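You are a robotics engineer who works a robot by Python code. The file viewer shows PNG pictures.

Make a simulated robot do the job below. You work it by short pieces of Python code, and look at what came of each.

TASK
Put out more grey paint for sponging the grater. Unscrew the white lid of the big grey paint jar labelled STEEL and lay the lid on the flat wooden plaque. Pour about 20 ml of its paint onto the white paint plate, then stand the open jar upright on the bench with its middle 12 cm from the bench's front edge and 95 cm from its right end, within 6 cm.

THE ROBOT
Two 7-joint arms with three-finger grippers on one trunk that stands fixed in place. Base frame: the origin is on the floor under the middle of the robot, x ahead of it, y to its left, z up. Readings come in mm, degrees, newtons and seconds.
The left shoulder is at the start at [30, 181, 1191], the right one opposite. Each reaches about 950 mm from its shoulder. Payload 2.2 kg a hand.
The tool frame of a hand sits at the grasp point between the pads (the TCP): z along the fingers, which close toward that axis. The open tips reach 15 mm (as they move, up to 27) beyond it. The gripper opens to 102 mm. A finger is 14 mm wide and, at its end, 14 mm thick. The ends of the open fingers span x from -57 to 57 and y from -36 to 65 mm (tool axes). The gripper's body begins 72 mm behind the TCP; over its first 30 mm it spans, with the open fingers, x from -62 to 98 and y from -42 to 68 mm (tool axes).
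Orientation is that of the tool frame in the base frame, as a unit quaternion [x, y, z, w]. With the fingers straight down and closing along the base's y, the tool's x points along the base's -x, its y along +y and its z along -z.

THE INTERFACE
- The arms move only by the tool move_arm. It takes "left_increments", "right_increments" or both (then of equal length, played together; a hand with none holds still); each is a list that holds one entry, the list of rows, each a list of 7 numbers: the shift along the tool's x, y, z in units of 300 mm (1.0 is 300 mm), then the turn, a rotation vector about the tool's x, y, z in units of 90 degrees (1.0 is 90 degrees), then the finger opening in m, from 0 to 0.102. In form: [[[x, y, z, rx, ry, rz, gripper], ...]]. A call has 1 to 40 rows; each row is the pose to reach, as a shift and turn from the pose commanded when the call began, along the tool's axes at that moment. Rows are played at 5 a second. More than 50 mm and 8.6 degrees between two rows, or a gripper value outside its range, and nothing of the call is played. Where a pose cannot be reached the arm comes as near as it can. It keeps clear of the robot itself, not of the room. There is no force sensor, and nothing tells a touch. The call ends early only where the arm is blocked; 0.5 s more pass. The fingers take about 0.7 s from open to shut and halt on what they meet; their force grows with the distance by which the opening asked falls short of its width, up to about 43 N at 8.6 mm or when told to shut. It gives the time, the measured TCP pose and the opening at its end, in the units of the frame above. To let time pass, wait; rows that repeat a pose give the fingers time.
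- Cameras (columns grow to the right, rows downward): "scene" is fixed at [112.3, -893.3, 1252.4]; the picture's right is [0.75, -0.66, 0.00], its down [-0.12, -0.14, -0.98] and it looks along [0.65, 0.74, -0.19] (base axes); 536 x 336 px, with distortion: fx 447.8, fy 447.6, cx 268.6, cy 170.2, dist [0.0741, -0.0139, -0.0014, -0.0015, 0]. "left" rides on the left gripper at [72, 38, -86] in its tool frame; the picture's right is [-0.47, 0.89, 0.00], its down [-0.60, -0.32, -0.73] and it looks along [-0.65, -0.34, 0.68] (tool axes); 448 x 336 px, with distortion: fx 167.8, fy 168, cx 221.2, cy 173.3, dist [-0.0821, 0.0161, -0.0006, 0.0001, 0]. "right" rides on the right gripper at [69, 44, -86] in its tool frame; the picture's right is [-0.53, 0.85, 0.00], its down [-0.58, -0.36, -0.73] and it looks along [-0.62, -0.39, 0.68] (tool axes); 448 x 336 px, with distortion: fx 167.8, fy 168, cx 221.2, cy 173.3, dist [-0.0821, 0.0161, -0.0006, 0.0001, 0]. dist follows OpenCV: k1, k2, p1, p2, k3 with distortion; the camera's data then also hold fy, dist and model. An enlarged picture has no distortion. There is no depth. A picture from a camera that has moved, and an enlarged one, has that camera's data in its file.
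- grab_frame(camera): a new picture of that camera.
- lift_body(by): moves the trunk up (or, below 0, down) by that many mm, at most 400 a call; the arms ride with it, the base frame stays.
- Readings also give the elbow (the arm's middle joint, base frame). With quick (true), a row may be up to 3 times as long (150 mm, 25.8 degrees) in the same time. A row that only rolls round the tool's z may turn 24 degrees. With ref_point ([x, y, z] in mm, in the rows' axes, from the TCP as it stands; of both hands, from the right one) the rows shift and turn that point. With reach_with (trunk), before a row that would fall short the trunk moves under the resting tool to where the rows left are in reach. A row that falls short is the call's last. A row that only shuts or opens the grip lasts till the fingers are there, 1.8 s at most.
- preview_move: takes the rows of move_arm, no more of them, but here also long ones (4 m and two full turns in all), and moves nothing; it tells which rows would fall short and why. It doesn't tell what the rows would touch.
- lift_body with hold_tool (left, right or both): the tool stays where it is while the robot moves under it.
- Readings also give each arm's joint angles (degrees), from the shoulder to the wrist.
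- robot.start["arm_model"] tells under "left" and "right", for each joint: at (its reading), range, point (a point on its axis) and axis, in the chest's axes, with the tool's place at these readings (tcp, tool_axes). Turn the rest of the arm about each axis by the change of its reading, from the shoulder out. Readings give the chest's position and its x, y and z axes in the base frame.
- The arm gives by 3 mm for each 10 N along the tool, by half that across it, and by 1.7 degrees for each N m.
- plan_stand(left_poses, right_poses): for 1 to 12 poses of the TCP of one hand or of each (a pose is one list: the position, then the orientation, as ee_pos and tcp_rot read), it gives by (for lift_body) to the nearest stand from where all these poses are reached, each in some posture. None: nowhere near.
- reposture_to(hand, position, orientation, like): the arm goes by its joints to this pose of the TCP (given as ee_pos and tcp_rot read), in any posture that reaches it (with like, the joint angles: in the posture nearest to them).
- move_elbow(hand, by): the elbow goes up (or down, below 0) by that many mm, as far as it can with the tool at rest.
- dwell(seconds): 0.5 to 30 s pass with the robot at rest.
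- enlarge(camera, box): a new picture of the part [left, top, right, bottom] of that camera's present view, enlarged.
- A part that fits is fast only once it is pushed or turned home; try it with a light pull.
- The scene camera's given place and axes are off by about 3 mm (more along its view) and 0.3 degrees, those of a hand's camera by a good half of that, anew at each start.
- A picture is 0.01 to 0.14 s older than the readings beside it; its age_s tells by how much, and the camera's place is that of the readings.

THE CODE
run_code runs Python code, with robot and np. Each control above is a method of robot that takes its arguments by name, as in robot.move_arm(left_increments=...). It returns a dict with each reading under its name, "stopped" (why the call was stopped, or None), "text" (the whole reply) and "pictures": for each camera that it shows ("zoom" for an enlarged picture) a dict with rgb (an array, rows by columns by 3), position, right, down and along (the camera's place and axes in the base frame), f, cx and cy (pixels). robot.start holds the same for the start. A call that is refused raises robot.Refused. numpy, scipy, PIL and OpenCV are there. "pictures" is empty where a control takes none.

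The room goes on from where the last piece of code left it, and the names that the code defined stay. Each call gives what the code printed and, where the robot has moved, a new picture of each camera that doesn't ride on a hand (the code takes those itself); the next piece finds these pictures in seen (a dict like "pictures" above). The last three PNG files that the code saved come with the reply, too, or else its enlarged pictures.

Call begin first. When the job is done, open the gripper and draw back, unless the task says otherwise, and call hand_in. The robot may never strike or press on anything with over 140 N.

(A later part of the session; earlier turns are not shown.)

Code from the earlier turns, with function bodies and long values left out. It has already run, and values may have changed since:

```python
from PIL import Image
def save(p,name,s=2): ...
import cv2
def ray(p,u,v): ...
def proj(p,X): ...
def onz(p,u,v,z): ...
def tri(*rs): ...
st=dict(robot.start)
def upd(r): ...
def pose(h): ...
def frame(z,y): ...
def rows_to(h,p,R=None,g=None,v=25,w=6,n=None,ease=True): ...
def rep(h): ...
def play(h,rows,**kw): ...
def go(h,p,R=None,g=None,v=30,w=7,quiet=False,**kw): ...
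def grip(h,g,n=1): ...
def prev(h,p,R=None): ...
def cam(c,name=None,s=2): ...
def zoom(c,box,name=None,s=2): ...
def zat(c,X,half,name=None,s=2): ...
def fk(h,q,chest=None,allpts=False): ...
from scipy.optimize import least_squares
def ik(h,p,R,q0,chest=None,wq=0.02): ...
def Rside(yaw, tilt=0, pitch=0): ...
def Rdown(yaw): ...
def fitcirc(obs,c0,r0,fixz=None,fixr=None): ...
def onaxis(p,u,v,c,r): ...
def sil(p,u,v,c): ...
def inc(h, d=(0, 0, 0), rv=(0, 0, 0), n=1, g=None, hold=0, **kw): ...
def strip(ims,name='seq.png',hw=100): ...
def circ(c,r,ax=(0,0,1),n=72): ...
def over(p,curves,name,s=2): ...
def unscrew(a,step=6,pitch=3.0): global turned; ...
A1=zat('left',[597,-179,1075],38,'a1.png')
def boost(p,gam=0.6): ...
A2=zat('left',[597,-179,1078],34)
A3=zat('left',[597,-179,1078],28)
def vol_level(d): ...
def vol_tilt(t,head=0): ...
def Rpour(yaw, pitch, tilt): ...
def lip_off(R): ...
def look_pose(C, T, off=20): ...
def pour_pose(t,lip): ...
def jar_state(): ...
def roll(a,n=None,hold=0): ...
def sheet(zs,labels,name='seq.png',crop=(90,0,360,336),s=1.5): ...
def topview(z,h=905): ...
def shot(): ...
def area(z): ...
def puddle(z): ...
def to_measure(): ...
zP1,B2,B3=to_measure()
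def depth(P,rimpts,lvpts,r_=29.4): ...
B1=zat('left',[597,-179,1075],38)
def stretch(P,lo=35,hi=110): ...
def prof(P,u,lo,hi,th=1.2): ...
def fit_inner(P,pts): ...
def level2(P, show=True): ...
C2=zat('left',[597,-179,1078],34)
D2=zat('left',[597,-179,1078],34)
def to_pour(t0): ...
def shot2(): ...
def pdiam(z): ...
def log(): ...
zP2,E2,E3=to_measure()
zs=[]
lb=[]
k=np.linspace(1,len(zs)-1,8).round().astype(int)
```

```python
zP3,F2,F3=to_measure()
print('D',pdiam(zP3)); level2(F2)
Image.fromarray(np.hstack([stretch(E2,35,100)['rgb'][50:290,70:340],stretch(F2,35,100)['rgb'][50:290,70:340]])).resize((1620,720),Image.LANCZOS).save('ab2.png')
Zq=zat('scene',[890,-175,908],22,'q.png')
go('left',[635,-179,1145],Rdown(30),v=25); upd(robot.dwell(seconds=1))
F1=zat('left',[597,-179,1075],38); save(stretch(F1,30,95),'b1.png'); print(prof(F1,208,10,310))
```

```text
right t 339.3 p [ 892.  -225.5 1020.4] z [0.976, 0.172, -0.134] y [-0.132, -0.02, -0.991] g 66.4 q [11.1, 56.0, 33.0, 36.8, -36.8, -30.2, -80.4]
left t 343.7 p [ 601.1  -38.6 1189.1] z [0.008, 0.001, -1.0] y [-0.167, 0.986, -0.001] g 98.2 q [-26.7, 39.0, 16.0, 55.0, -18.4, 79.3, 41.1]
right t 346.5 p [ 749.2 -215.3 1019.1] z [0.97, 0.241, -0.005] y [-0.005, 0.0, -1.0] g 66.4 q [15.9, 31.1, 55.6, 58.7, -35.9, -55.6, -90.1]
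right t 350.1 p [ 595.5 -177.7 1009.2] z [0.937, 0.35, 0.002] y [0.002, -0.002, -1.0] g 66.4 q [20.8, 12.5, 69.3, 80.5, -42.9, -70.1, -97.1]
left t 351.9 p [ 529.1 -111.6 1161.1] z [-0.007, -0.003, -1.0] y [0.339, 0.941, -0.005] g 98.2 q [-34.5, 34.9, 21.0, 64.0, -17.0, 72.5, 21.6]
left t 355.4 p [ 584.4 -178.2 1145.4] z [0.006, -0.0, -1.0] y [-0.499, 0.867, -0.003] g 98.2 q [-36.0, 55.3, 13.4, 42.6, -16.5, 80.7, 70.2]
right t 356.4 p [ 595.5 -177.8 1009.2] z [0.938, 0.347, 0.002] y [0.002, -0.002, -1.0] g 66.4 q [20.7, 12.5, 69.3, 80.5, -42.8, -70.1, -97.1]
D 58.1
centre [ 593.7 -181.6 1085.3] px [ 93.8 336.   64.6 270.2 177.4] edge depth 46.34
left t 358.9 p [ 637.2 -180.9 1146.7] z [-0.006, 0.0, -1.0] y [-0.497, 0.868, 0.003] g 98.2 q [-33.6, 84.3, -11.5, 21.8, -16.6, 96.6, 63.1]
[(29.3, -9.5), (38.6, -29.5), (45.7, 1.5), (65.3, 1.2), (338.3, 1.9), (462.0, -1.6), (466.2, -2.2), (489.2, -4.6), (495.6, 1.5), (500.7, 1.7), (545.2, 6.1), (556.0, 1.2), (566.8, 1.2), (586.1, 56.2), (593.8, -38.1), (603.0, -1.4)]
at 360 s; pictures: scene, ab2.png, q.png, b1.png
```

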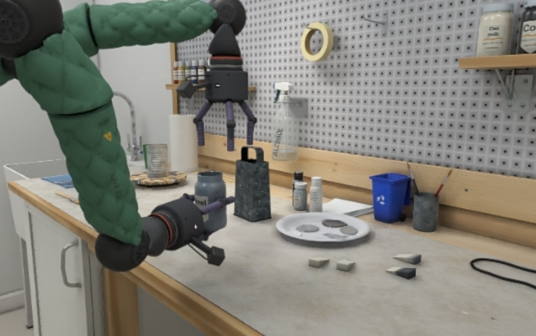

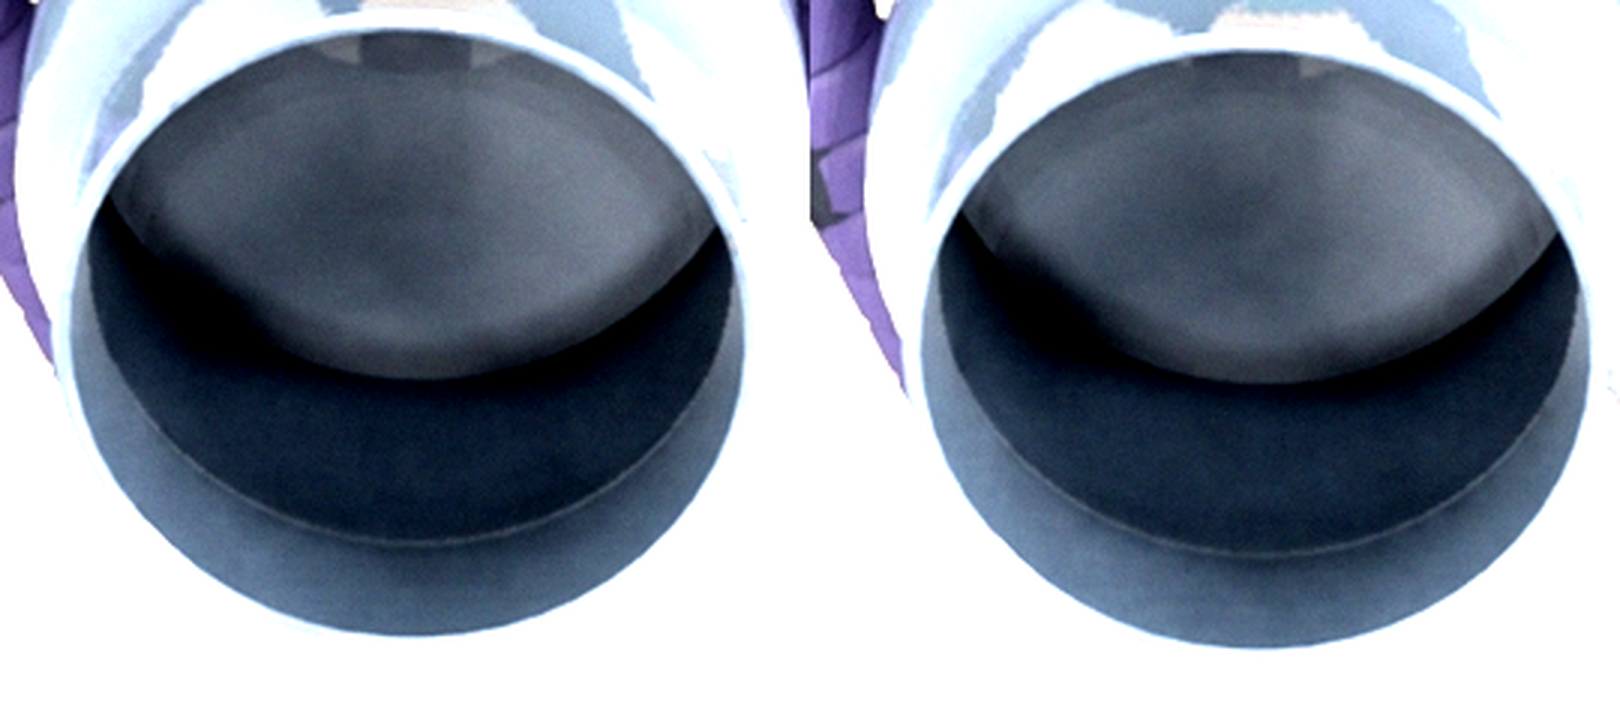

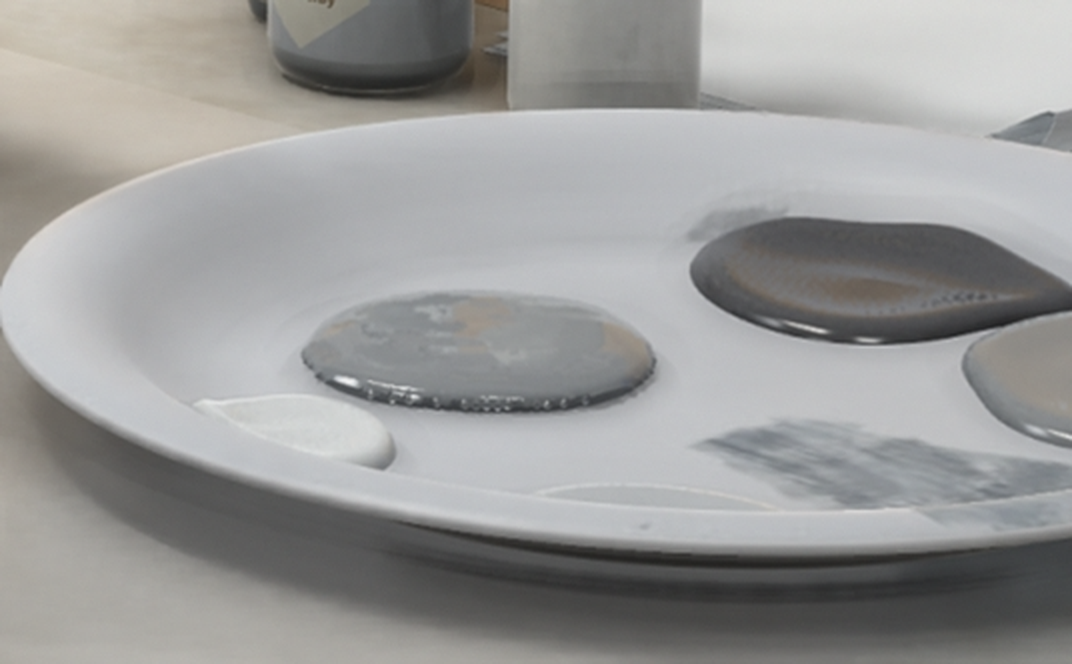

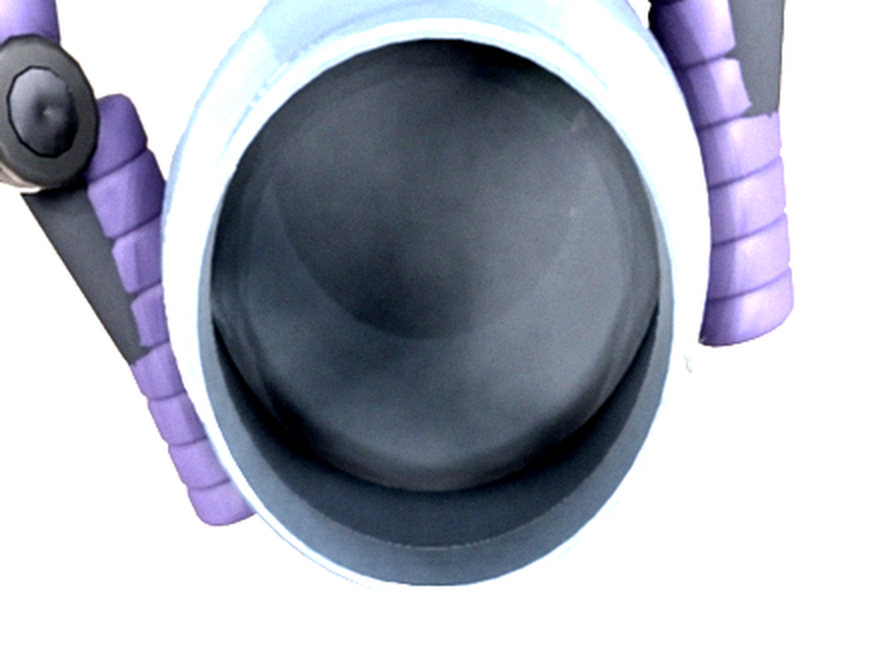

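```python
def edge(line,lo,hi,sign,last=False,th=None):
    d=np.diff(line)*sign
    if th is None: i=lo+int(np.argmax(d[lo:hi]))
    else:
        c=[i for i in range(lo,hi) if d[i]>th and d[i]>=d[i-1] and d[i]>=d[i+1]]; i=c[-1] if last else c[0]
    return i+0.5+0.5*(d[i-1]-d[i+1])/(d[i-1]-2*d[i]+d[i+1])
def rimfit(P,c0,rin_=23.7):
    # fit inner rim edge (bright rim -> darker inside) all round, 5 dof circle
    g=cv2.GaussianBlur(P['rgb'].astype(np.float32).mean(2),(0,0),0.6); x=np.array([*c0,0,0.])
    for it,w in enumerate((2.0,1.0,0.7)):
        pts=[]
        for a in np.radians(np.arange(0,360,6)):
            r=np.arange(rin_-w,rin_+w,0.05); X=np.c_[x[0]+r*np.cos(a),x[1]+r*np.sin(a),np.full(len(r),x[2])]
            uv=proj(P,X).astype(np.float32); l=cv2.remap(g,uv[None,:,0],uv[None,:,1],cv2.INTER_CUBIC)[0]
            d=l[4:]-l[:-4]; i=int(np.argmax(d)); pts.append(uv[i+2])
        rays=[ray(P,*q) for q in pts]; O=rays[0][0]; Dd=np.array([r[1] for r in rays])
        def f(y):
            X=O+Dd*((y[2]-O[2])/Dd[:,2])[:,None]; return np.linalg.norm(X[:,:2]-y[:2],axis=1)-rin_
        s=least_squares(f,x[:3],loss='cauchy',f_scale=0.15); x[:3]=s.x
    return x[:3],float(np.median(abs(f(s.x))))
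def wall(P,x,u,v,r_):
    o,d=ray(P,u,v); A=d[:2]@d[:2]; e=o[:2]-x[:2]; B=e@d[:2]; t=(-B+np.sqrt(B*B-A*(e@e-r_*r_)))/A; return x[2]-(o+t*d)[2]
def analyse(nm,P,c0,mir=None):
    x,res=rimfit(P,c0); o=np.array(P['position']); h=(x-o)[:2]; h/=np.linalg.norm(h)
    g=cv2.GaussianBlur(P['rgb'].astype(np.float32).mean(2),(0,0),0.6); out=[]
    def line(ang,r_,ds):
        a=np.arctan2(h[1],h[0])+np.radians(ang); X=np.c_[np.full(len(ds),x[0]+r_*np.cos(a)),np.full(len(ds),x[1]+r_*np.sin(a)),x[2]-ds]
        uv=proj(P,X).astype(np.float32); return cv2.remap(g,uv[None,:,0],uv[None,:,1],cv2.INTER_CUBIC)[0]
    ds=np.arange(36,50,0.05); l=np.mean([line(a,29.4,ds) for a in np.arange(-5,6)],0); d=l[10:]-l[:-10]; e=ds[np.argmax(d)+5]
    ds=np.arange(8,16,0.05); l=np.mean([line(a,23.7,ds) for a in np.arange(-8,9)],0); d=l[10:]-l[:-10]; nk=ds[np.argmin(d)+5]
    m=None
    if mir:
        ds=np.arange(76,mir[2],0.05); l=np.mean([line(a,23.7,ds) for a in mir[0]],0); d=(l[20:]-l[:-20])*mir[1]; m=ds[np.argmax(d)+10]/2
    print(nm,x.round(1),'res %.2f edge %.2f neck %.2f'%(res,e,nk),'mirror',None if m is None else round(m,2))
for nm,P in (('A1',A1),('B1',B1),('F1',F1)): analyse(nm,P,[596.3,-182 if nm!='F1' else -180.3,1081],(np.arange(-20,21,2),-1,98))
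for nm,P in (('A2',A2),('B2',B2),('C2',C2),('D2',D2),('E2',E2),('F2',F2)): analyse(nm,P,[595.3,-183.6 if nm!='F2' else -181.6,1083],([-24,-22,-20,20,22,24],1,96))
for nm,P in (('A3',A3),('B3',B3),('E3',E3),('F3',F3)): analyse(nm,P,[595,-181.8 if nm!='F3' else -180.3,1082.7])
Image.fromarray(np.hstack([stretch(P,40,140)['rgb'][80:270,90:340] for P in (B3,E3,F3)])).resize((1500,380),Image.LANCZOS).save('v3.png')
```

```text
A1 [ 594.7 -182.2 1086.6] res 0.14 edge 41.35 neck 14.55 mirror 41.77
B1 [ 595.7 -182.9 1086.3] res 0.13 edge 47.55 neck 14.90 mirror 47.02
F1 [ 595.2 -180.8 1083.6] res 0.13 edge 48.15 neck 14.40 mirror 48.55
A2 [ 595.5 -183.6 1083.6] res 0.10 edge 39.90 neck 12.90 mirror 47.7
B2 [ 596.  -183.8 1082.2] res 0.06 edge 45.65 neck 12.95 mirror 47.7
C2 [ 595.4 -184.1 1082.3] res 0.09 edge 45.50 neck 12.90 mirror 47.72
D2 [ 595.2 -184.1 1082.4] res 0.08 edge 45.40 neck 12.85 mirror 47.72
E2 [ 595.7 -183.1 1080.6] res 0.08 edge 45.90 neck 12.70 mirror 47.42
F2 [ 595.6 -180.8 1082.3] res 0.10 edge 46.40 neck 12.55 mirror 47.72
A3 [ 594.5 -181.5 1082.5] res 0.09 edge 40.70 neck 11.60 mirror None
B3 [ 594.2 -182.2 1083.5] res 0.14 edge 46.70 neck 12.30 mirror None
E3 [ 592.4 -180.5 1083. ] res 0.12 edge 46.05 neck 11.95 mirror None
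F3 [ 590.3 -176.2 1085.7] res 0.18 edge 47.85 neck 12.40 mirror None
at 360 s; pictures: v3.png
```

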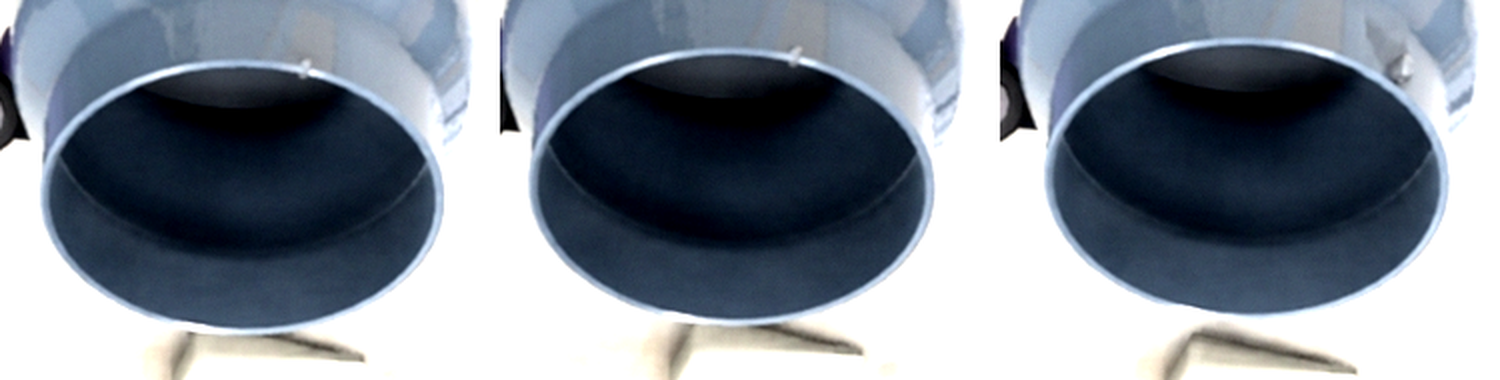

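```python
go('right',[596,-130,1009.5],Rside(20.2),v=15)
go('left',[596,-140,1145],Rdown(118),v=25); upd(robot.dwell(seconds=1))
W1=zat('left',[596,-130,1078],34); save(boost(W1),'w1.png')
go('left',[596,-175,1145],Rdown(118),v=25); upd(robot.dwell(seconds=1))
W2=zat('left',[596,-130,1078],34); save(boost(W2),'w2.png')
```

```text
right t 361.4 p [ 596.1 -129.2 1008.7] z [0.938, 0.347, 0.002] y [0.002, -0.002, -1.0] g 66.4 q [14.2, 13.8, 71.5, 79.9, -35.3, -71.1, -100.5]
left t 366.3 p [ 594.4 -139.4 1142.5] z [-0.002, -0.003, -1.0] y [-0.881, -0.473, 0.003] g 98.2 q [-32.8, 56.2, 2.2, 56.4, -17.2, 76.6, 156.7]
left t 368.3 p [ 595.6 -174.2 1144.8] z [-0.003, -0.001, -1.0] y [-0.881, -0.473, 0.003] g 98.2 q [-35.0, 62.6, 0.0, 48.7, -16.5, 80.7, 157.7]
at 369 s; pictures: scene, w1.png, w2.png
```

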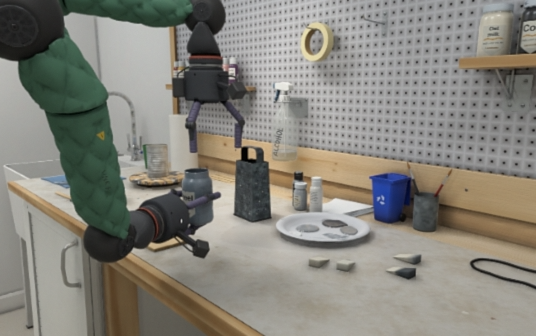

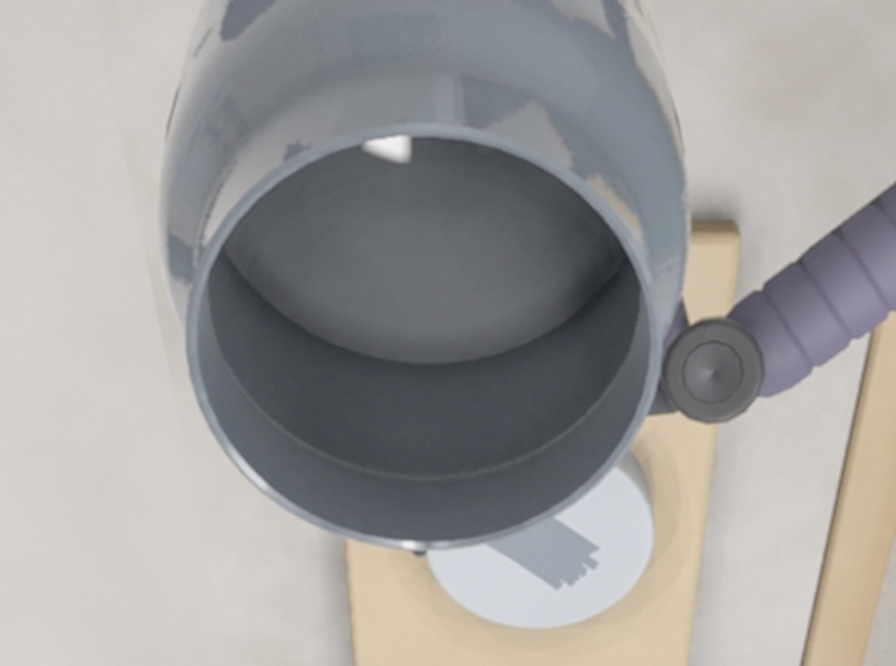

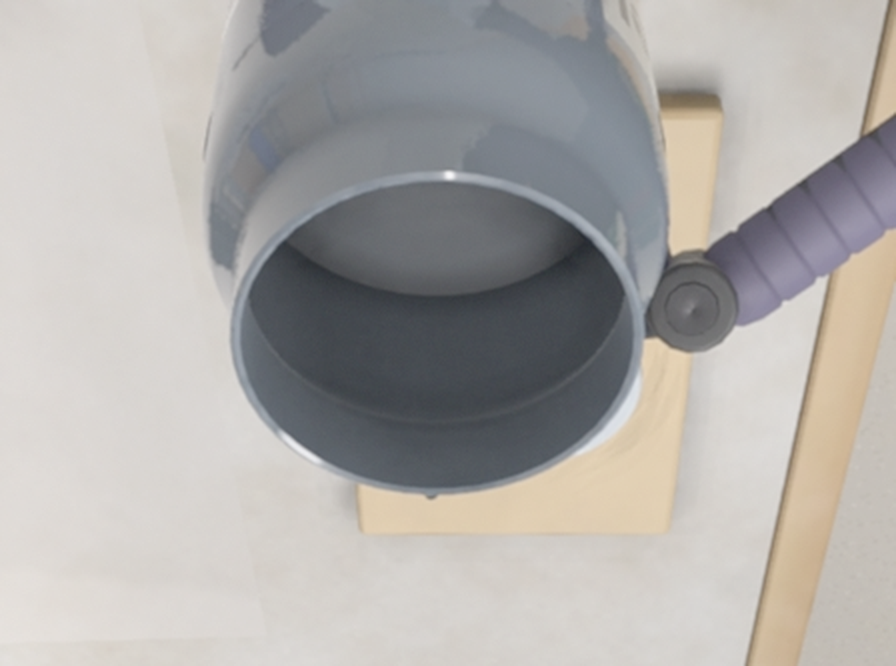

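```python
go('left',[596,-100,1160],Rdown(40),v=25,quiet=True)
to_pour(62)
inc('right',[10,-2,0],n=4); print(jar_state())
def pdiam(z,c=(886.,-164.)):
    T=cv2.GaussianBlur(topview(z).astype(np.float32).mean(2),(0,0),0.7); c=np.array(c); pts=[]
    for a in np.radians(np.arange(0,360,10)):
        r=np.arange(20,46,0.5); x=c[0]+r*np.cos(a)-800; y=c[1]+r*np.sin(a)+290
        l=cv2.remap(T,x[None].astype(np.float32),y[None].astype(np.float32),cv2.INTER_LINEAR)[0]
        d=l[3:]-l[:-3]; cand=[i for i in range(1,len(d)-1) if d[i]>0.6*d.max() and d[i]>=d[i-1] and d[i]>=d[i+1]]
        i=cand[0] if cand else int(np.argmax(d)); pts.append(c+(r[i]+0.75)*np.array([np.cos(a),np.sin(a)]))
    pts=np.array(pts); s=least_squares(lambda x:np.linalg.norm(pts-x[:2],axis=1)-x[2],[*c,30],loss='cauchy',f_scale=1.5)
    return round(float(2*s.x[2]),1)
zs=[];lb=[]
log(); roll(65.3-jar_state()[0]); upd(robot.dwell(seconds=1.5)); log()
roll(1.0); upd(robot.dwell(seconds=1.5)); log()
roll(67.3-jar_state()[0])
for i in range(18):
    upd(robot.dwell(seconds=0.8))
    if log()>69.8: break
roll(-10,n=3); upd(robot.dwell(seconds=3)); log()
k=np.linspace(1,len(zs)-1,8).round().astype(int)
sheet([zs[i] for i in k],[lb[i] for i in k])
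```

```text
left t 384.0 p [ 774.6  -95.1 1143.2] z [0.45, -0.309, -0.838] y [0.179, 0.951, -0.254] g 98.2 q [-20.8, 59.1, 2.1, 49.9, -13.1, 44.1, 16.7]
right t 390.5 p [ 897.9 -242.8  993.1] z [0.975, 0.172, -0.137] y [0.09, -0.881, -0.465] g 66.4 q [13.3, 61.3, 38.1, 21.6, -46.8, -27.6, -132.7]
(62.36, array([ 890. , -167.3, 1005.9]))
(62.36, array([ 900.2, -171.4, 1003.9]))
t=393.3 tilt=62.36 D=59.9 [ 900.2 -171.4 1003.9]
t=396.0 tilt=65.5 D=58.4 [ 899.9 -170.7  999.4]
t=398.3 tilt=65.96 D=58.8 [ 900.  -169.2  999.2]
t=399.9 tilt=67.39 D=64.3 [ 899.6 -169.6  998.1]
t=400.8 tilt=67.39 D=65.5 [ 899.6 -169.6  998.1]
t=401.7 tilt=67.39 D=66.1 [ 899.6 -169.6  998.1]
t=402.5 tilt=67.39 D=67.0 [ 899.6 -169.6  998.1]
t=403.4 tilt=67.39 D=67.5 [ 899.6 -169.6  998.2]
t=404.3 tilt=67.39 D=67.8 [ 899.6 -169.6  998.1]
t=405.2 tilt=67.39 D=68.3 [ 899.6 -169.6  998.1]
t=406.1 tilt=67.39 D=68.6 [ 899.6 -169.6  998.1]
t=406.9 tilt=67.39 D=69.0 [ 899.6 -169.6  998.1]
t=407.8 tilt=67.39 D=69.6 [ 899.6 -169.6  998.2]
t=408.7 tilt=67.39 D=69.9 [ 899.6 -169.6  998.2]
t=412.8 tilt=58.11 D=67.8 [ 901.6 -171.5 1011.2]
at 413 s; pictures: scene, seq.png
```

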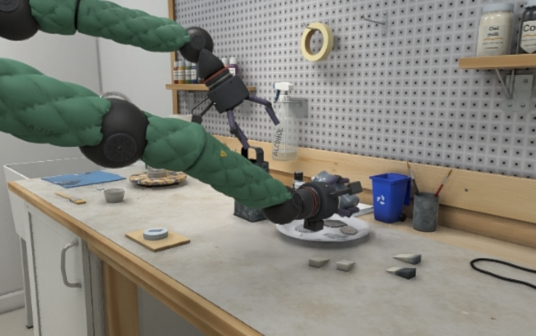

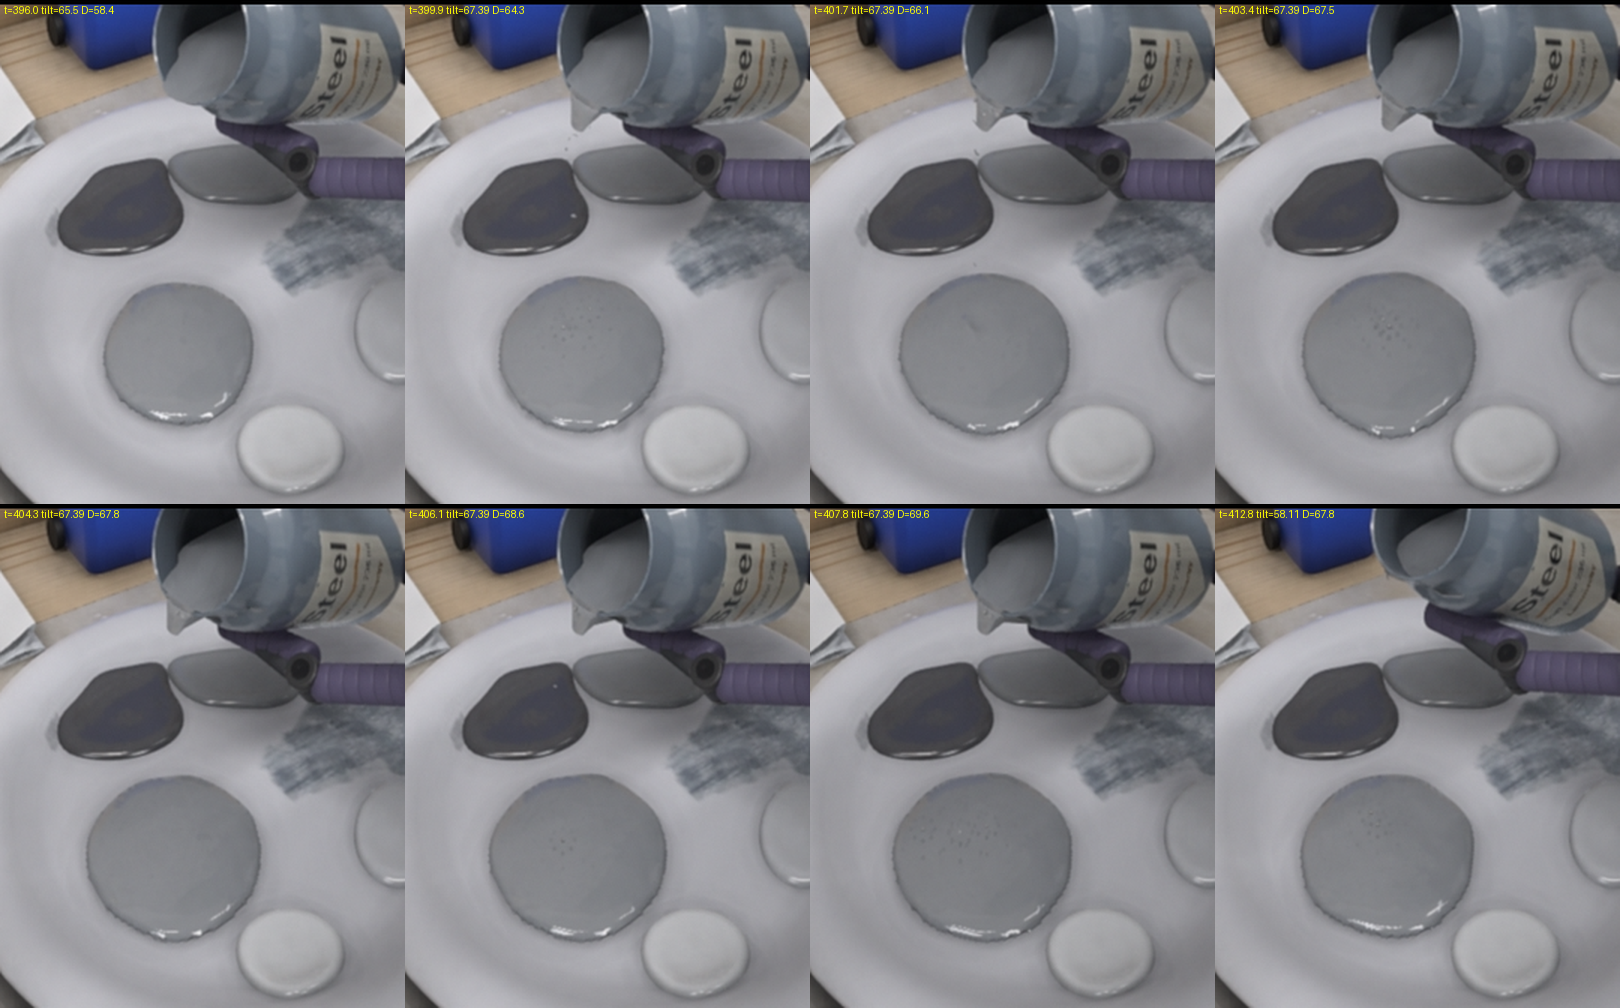

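```python
zP4,H2,H3=to_measure()
print('D',pdiam(zP4)); level2(H2)
Zq=zat('scene',[890,-175,908],22,'q.png')
go('left',[635,-179,1145],Rdown(30),v=25); upd(robot.dwell(seconds=1))
H1=zat('left',[597,-179,1075],38); save(stretch(H1,30,95),'b1.png')
pr,Rr=pose('right'); m=pr+Rr.apply([2.5,-73,-1.4]); print(m)
analyse('H1',H1,[m[0]+.5,m[1],1083],(np.arange(-20,21,2),-1,106))
analyse('H2',H2,[m[0],m[1]-1.5,1082.5]); analyse('H3',H3,[m[0]-.5,m[1],1082.5])
Image.fromarray(np.hstack([stretch(F2,35,100)['rgb'][50:290,70:340],stretch(H2,35,100)['rgb'][50:290,70:340]])).resize((1620,720),Image.LANCZOS).save('ab2.png')
```

```text
right t 416.8 p [ 891.5 -223.7 1018.6] z [0.976, 0.173, -0.135] y [-0.135, -0.014, -0.991] g 66.4 q [11.1, 57.1, 31.3, 37.9, -36.5, -30.4, -80.6]
left t 421.3 p [ 600.   -40.6 1190.1] z [0.002, -0.002, -1.0] y [-0.177, 0.984, -0.002] g 98.2 q [-26.8, 44.1, 4.0, 64.0, -18.3, 77.5, 42.5]
right t 424.4 p [ 751.6 -215.9 1019.2] z [0.972, 0.235, 0.0] y [0.002, -0.005, -1.0] g 66.4 q [16.1, 32.7, 53.6, 59.8, -35.4, -56.6, -90.9]
right t 427.8 p [ 593.6 -179.  1009.6] z [0.936, 0.351, -0.001] y [-0.001, 0.001, -1.0] g 66.4 q [21.5, 14.0, 67.0, 82.1, -43.6, -70.6, -97.2]
left t 429.8 p [ 527.8 -110.5 1159.1] z [0.001, -0.004, -1.0] y [0.341, 0.94, -0.004] g 98.2 q [-34.4, 40.0, 9.0, 73.6, -17.4, 69.6, 22.3]
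left t 433.4 p [ 585.8 -179.4 1145.4] z [-0.003, 0.003, -1.0] y [-0.499, 0.867, 0.004] g 98.2 q [-35.8, 60.4, 3.0, 48.9, -16.5, 80.3, 70.3]
right t 434.4 p [ 593.7 -179.  1009.6] z [0.936, 0.351, -0.001] y [-0.001, 0.001, -1.0] g 66.4 q [21.4, 13.9, 67.0, 82.1, -43.5, -70.6, -97.3]
D 65.4
centre [ 592.  -183.1 1083. ] px [ 90.5 324.9  46.7 258.5 163.6] edge depth 48.33
left t 435.5 p [ 636.4 -180.1 1144.7] z [0.003, -0.003, -1.0] y [-0.5, 0.866, -0.004] g 98.2 q [-33.5, 79.1, -6.9, 25.6, -16.6, 93.1, 64.0]
[ 593.35 -181.89 1082.6 ]
H1 [ 593.9 -183.2 1085. ] res 0.13 edge 49.70 neck 14.35 mirror 50.55
H2 [ 592.8 -183.1 1081.9] res 0.10 edge 48.50 neck 12.70 mirror None
H3 [ 591.7 -181.5 1083.5] res 0.12 edge 49.70 neck 12.15 mirror None
at 437 s; pictures: scene, q.png, b1.png, ab2.png
```

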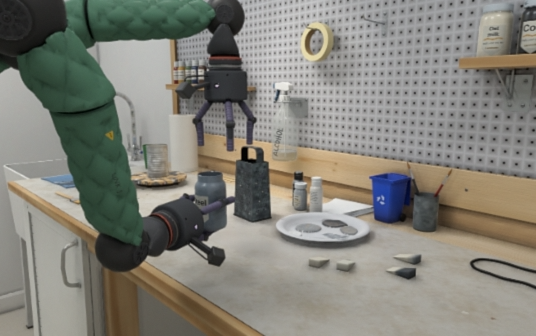

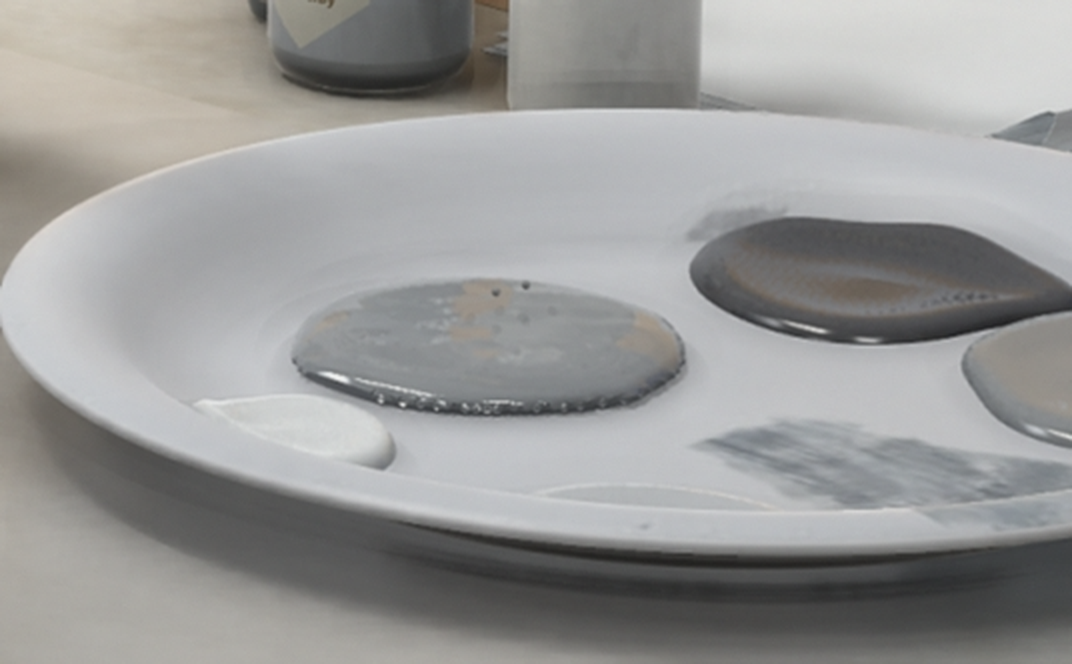

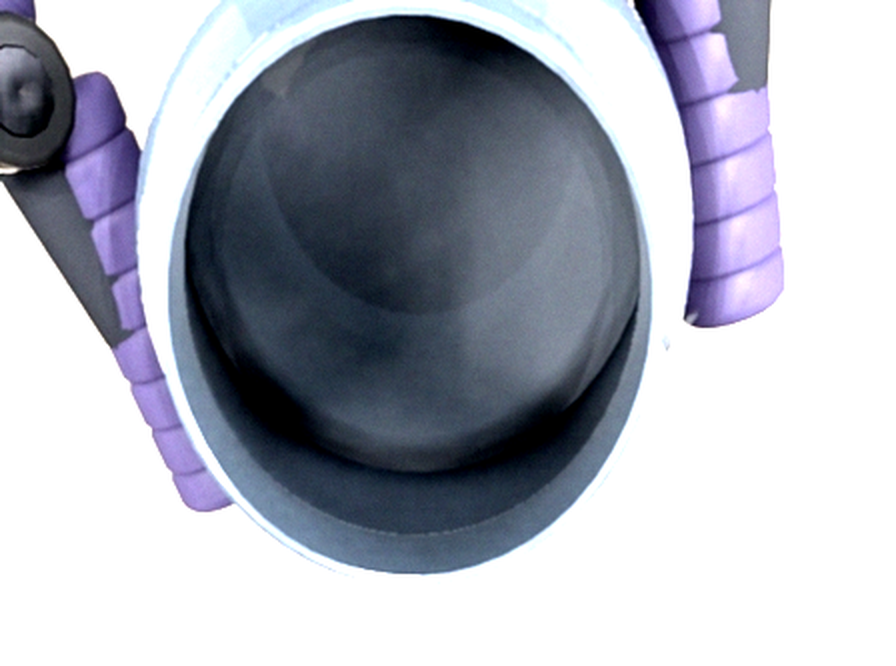

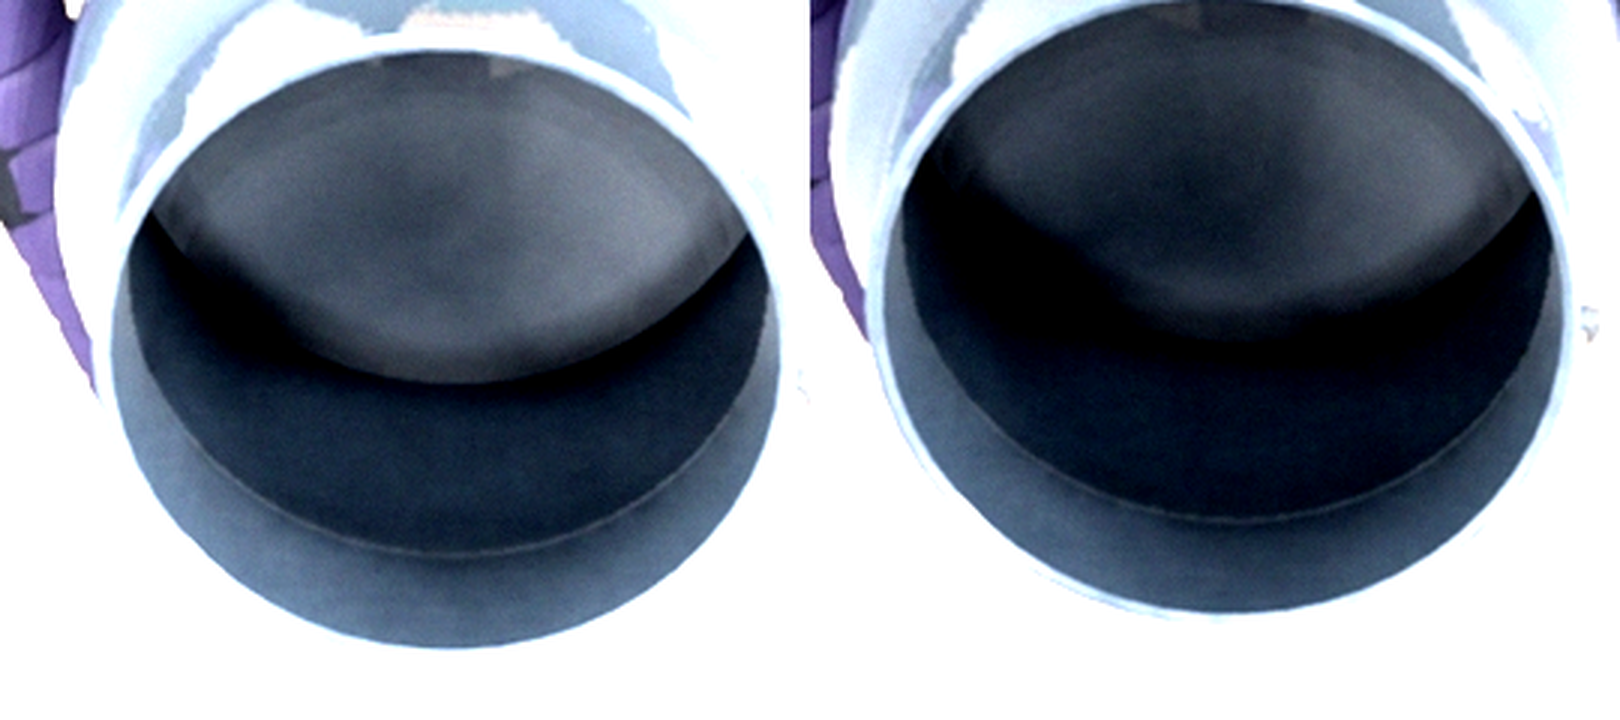

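```python
rep('right')
go('left',[593.5,-181,1130],Rdown(-10),g=0.084,v=20)
K1=zat('left',[593.5,-181,1078],50,'k1.png')
x,res=rimfit(K1,[593.3,-182,1082.5]); print(x,res)
Zs=zat('scene',[594,-181,1060],45,'zs.png')
prev('left',[593.5,-181,1066])
```

```text
right t 436.5 p [ 593.7 -179.  1009.6] z [0.936, 0.351, -0.001] y [-0.001, 0.001, -1.0] g 66.4 q [21.4, 13.9, 67.1, 82.2, -43.5, -70.6, -97.3]
left t 438.7 p [ 594.1 -179.7 1130.3] z [0.001, 0.006, -1.0] y [0.177, 0.984, 0.006] g 82.1 q [-35.3, 62.1, 3.0, 47.9, -16.9, 79.4, 30.2]
[ 591.22 -180.97 1084.38] 0.12355467394066366
every row is in reach
at 439 s; pictures: scene, k1.png, zs.png
```

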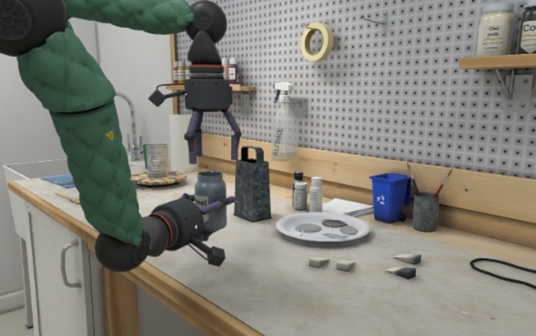

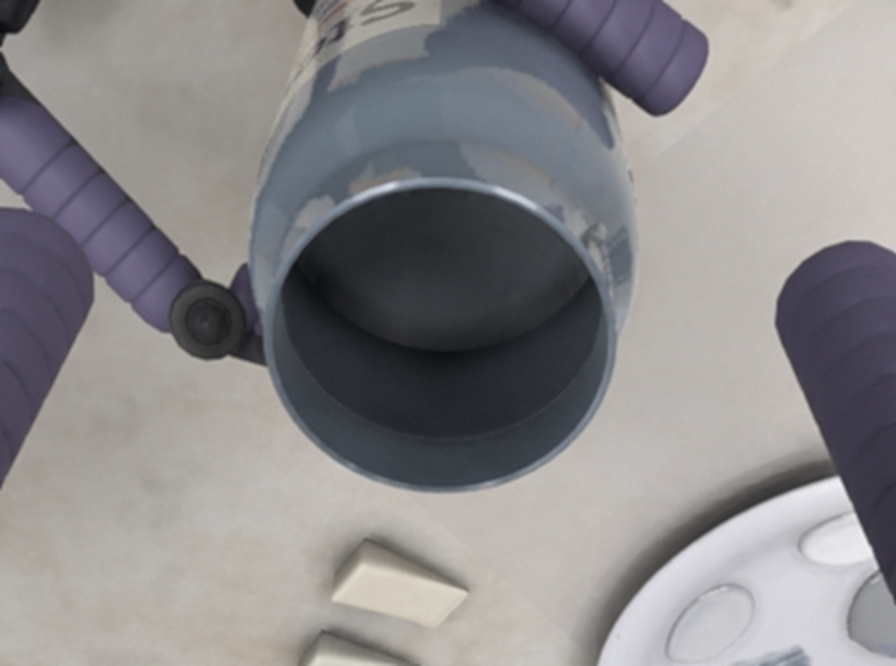

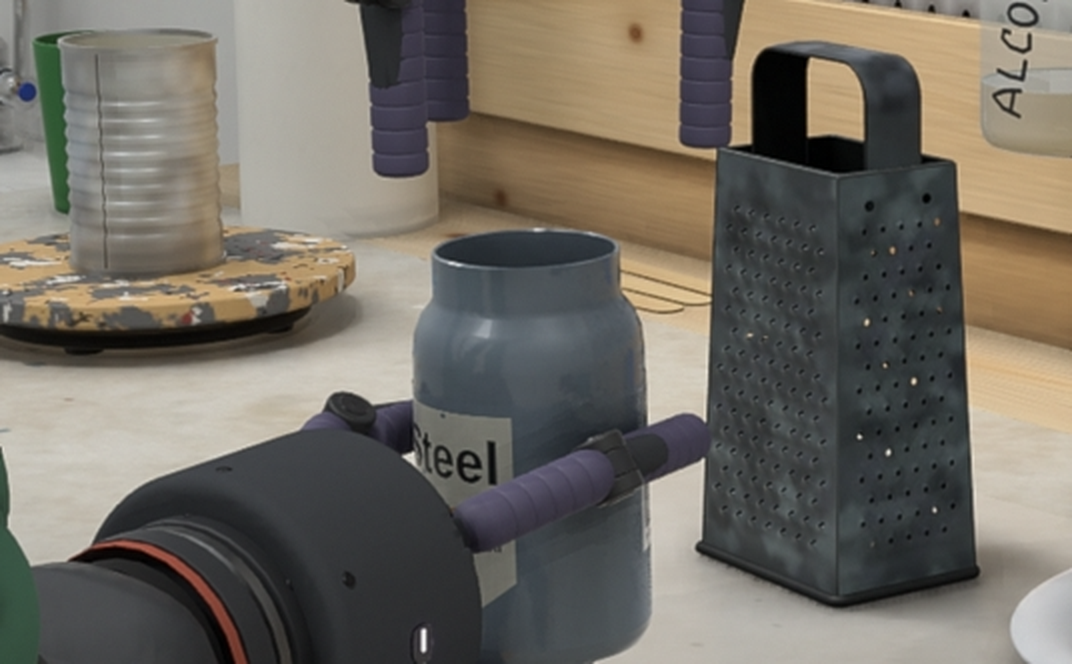

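```python
go('left',[594.3,-181.8,1090],Rdown(-10),v=12)
go('left',[594.3,-181.8,1068],Rdown(-10),v=6); rep('right')
Zs=zat('scene',[594,-181,1045],40,'zs.png')
K1=zat('left',[593.5,-181,1065],85,'k1.png')
Zr=zat('right',[594,-181,1035],100,'zr.png')
```

```text
left t 440.4 p [ 591.6 -181.1 1088.5] z [-0.002, -0.004, -1.0] y [0.173, 0.985, -0.004] g 82.1 q [-34.3, 61.9, 5.7, 50.6, -17.0, 73.8, 30.7]
left t 441.9 p [ 595.2 -182.6 1068.9] z [-0.004, -0.004, -1.0] y [0.173, 0.985, -0.004] g 82.1 q [-33.7, 63.3, 6.3, 50.2, -17.2, 72.2, 30.7]
right t 441.9 p [ 593.8 -179.  1009.6] z [0.936, 0.351, -0.001] y [-0.001, 0.001, -1.0] g 66.4 q [21.4, 13.9, 67.0, 82.1, -43.5, -70.6, -97.3]
at 442 s; pictures: scene, zs.png, k1.png, zr.png
```

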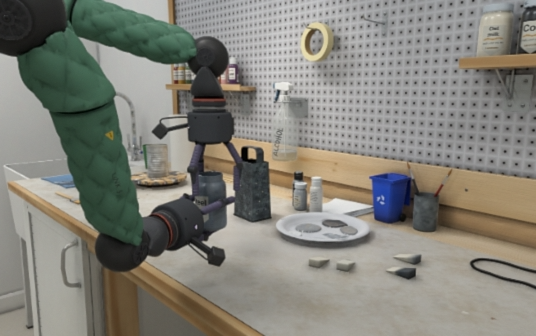

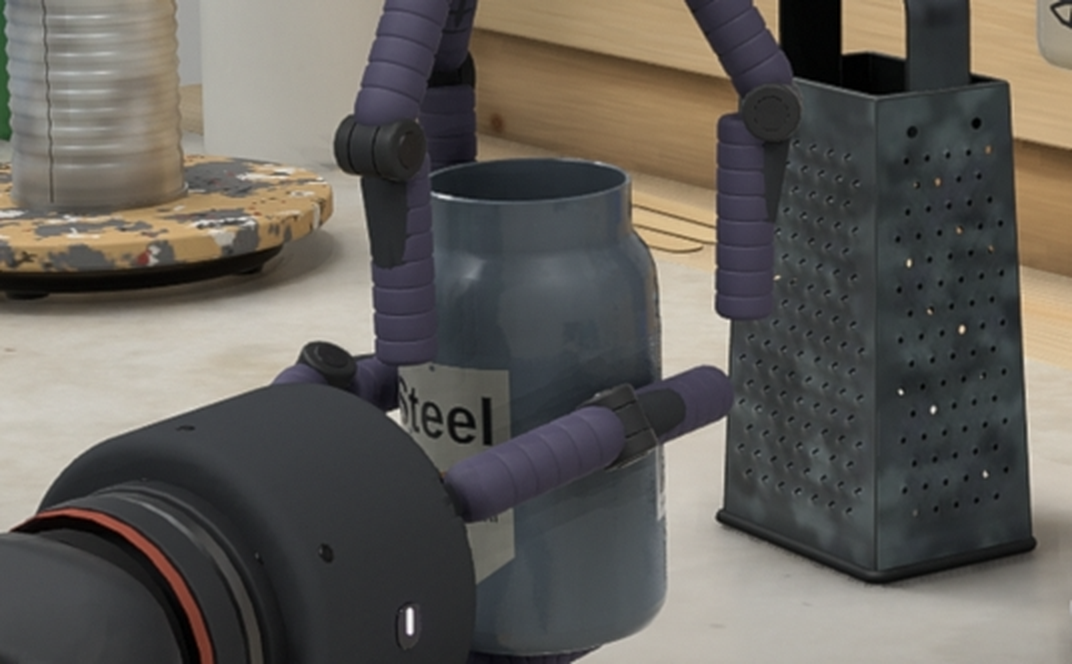

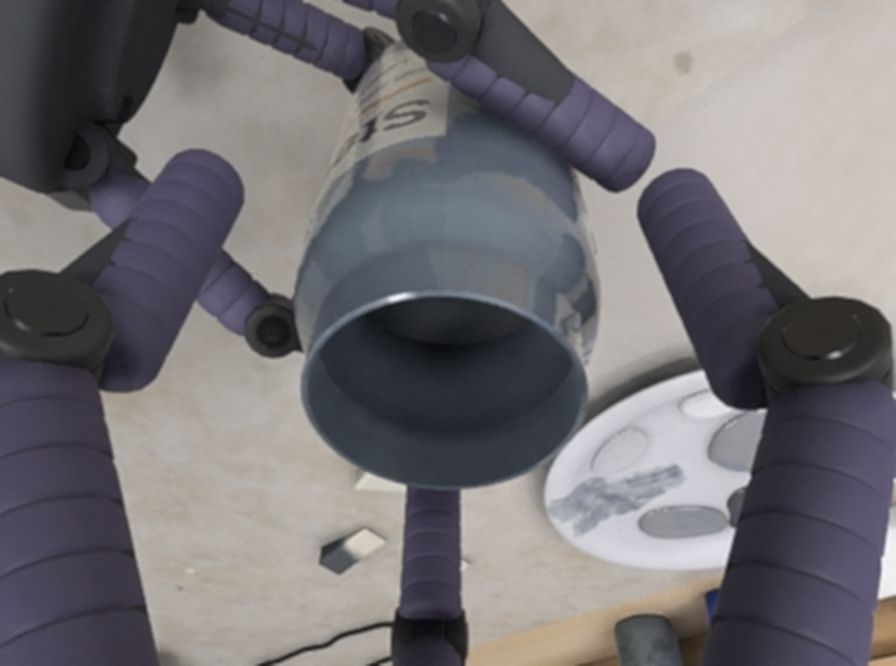

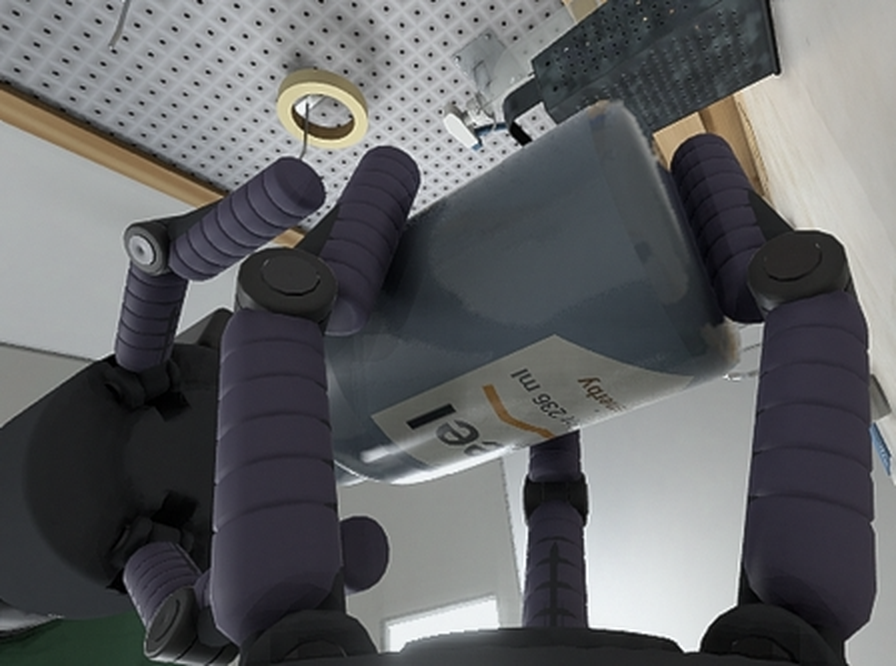

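```python
go('left',[594.6,-181.8,1065],Rdown(-10),v=3)
grip('left',0.068,2); grip('left',0.0,3); rep('left'); rep('right')
bx=[185,160,240,240]
ims=[zoom('scene',bx)['rgb']]
grip('right',0.079,3); rep('left'); rep('right'); ims.append(zoom('scene',bx)['rgb'])
upd(robot.dwell(seconds=3)); rep('left'); ims.append(zoom('scene',bx)['rgb'])
strip(ims,hw=120)
Zr=zat('right',[594,-181,1035],100,'zr.png')
```

```text
left t 442.7 p [ 594.6 -181.9 1065.5] z [0.003, 0.006, -1.0] y [0.173, 0.985, 0.006] g 82.1 q [-33.8, 63.2, 6.6, 50.6, -17.8, 71.7, 31.1]
left grip 66.1
left grip 56.1
left t 445.1 p [ 594.5 -181.1 1066.1] z [0.007, 0.007, -1.0] y [0.175, 0.984, 0.008] g 56.1 q [-33.9, 62.9, 6.9, 50.9, -18.2, 71.4, 31.4]
right t 445.1 p [ 593.6 -179.8 1010. ] z [0.936, 0.351, 0.003] y [0.003, 0.002, -1.0] g 66.4 q [21.5, 14.0, 67.1, 82.1, -43.6, -70.9, -97.3]
right grip 76.4
left t 446.3 p [ 594.8 -180.9 1065.3] z [0.01, 0.003, -1.0] y [0.175, 0.985, 0.005] g 56.1 q [-33.8, 62.9, 6.9, 51.0, -18.0, 71.1, 31.3]
right t 446.3 p [ 596.3 -180.5 1009.2] z [0.937, 0.35, -0.001] y [-0.003, 0.006, -1.0] g 76.4 q [21.3, 14.1, 67.0, 82.0, -43.6, -70.6, -97.1]
left t 449.3 p [ 595.  -180.8 1065.2] z [0.01, 0.003, -1.0] y [0.175, 0.985, 0.005] g 56.1 q [-33.8, 62.9, 6.9, 51.0, -18.1, 71.1, 31.3]
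at 449 s; pictures: scene, seq.png, zr.png
```

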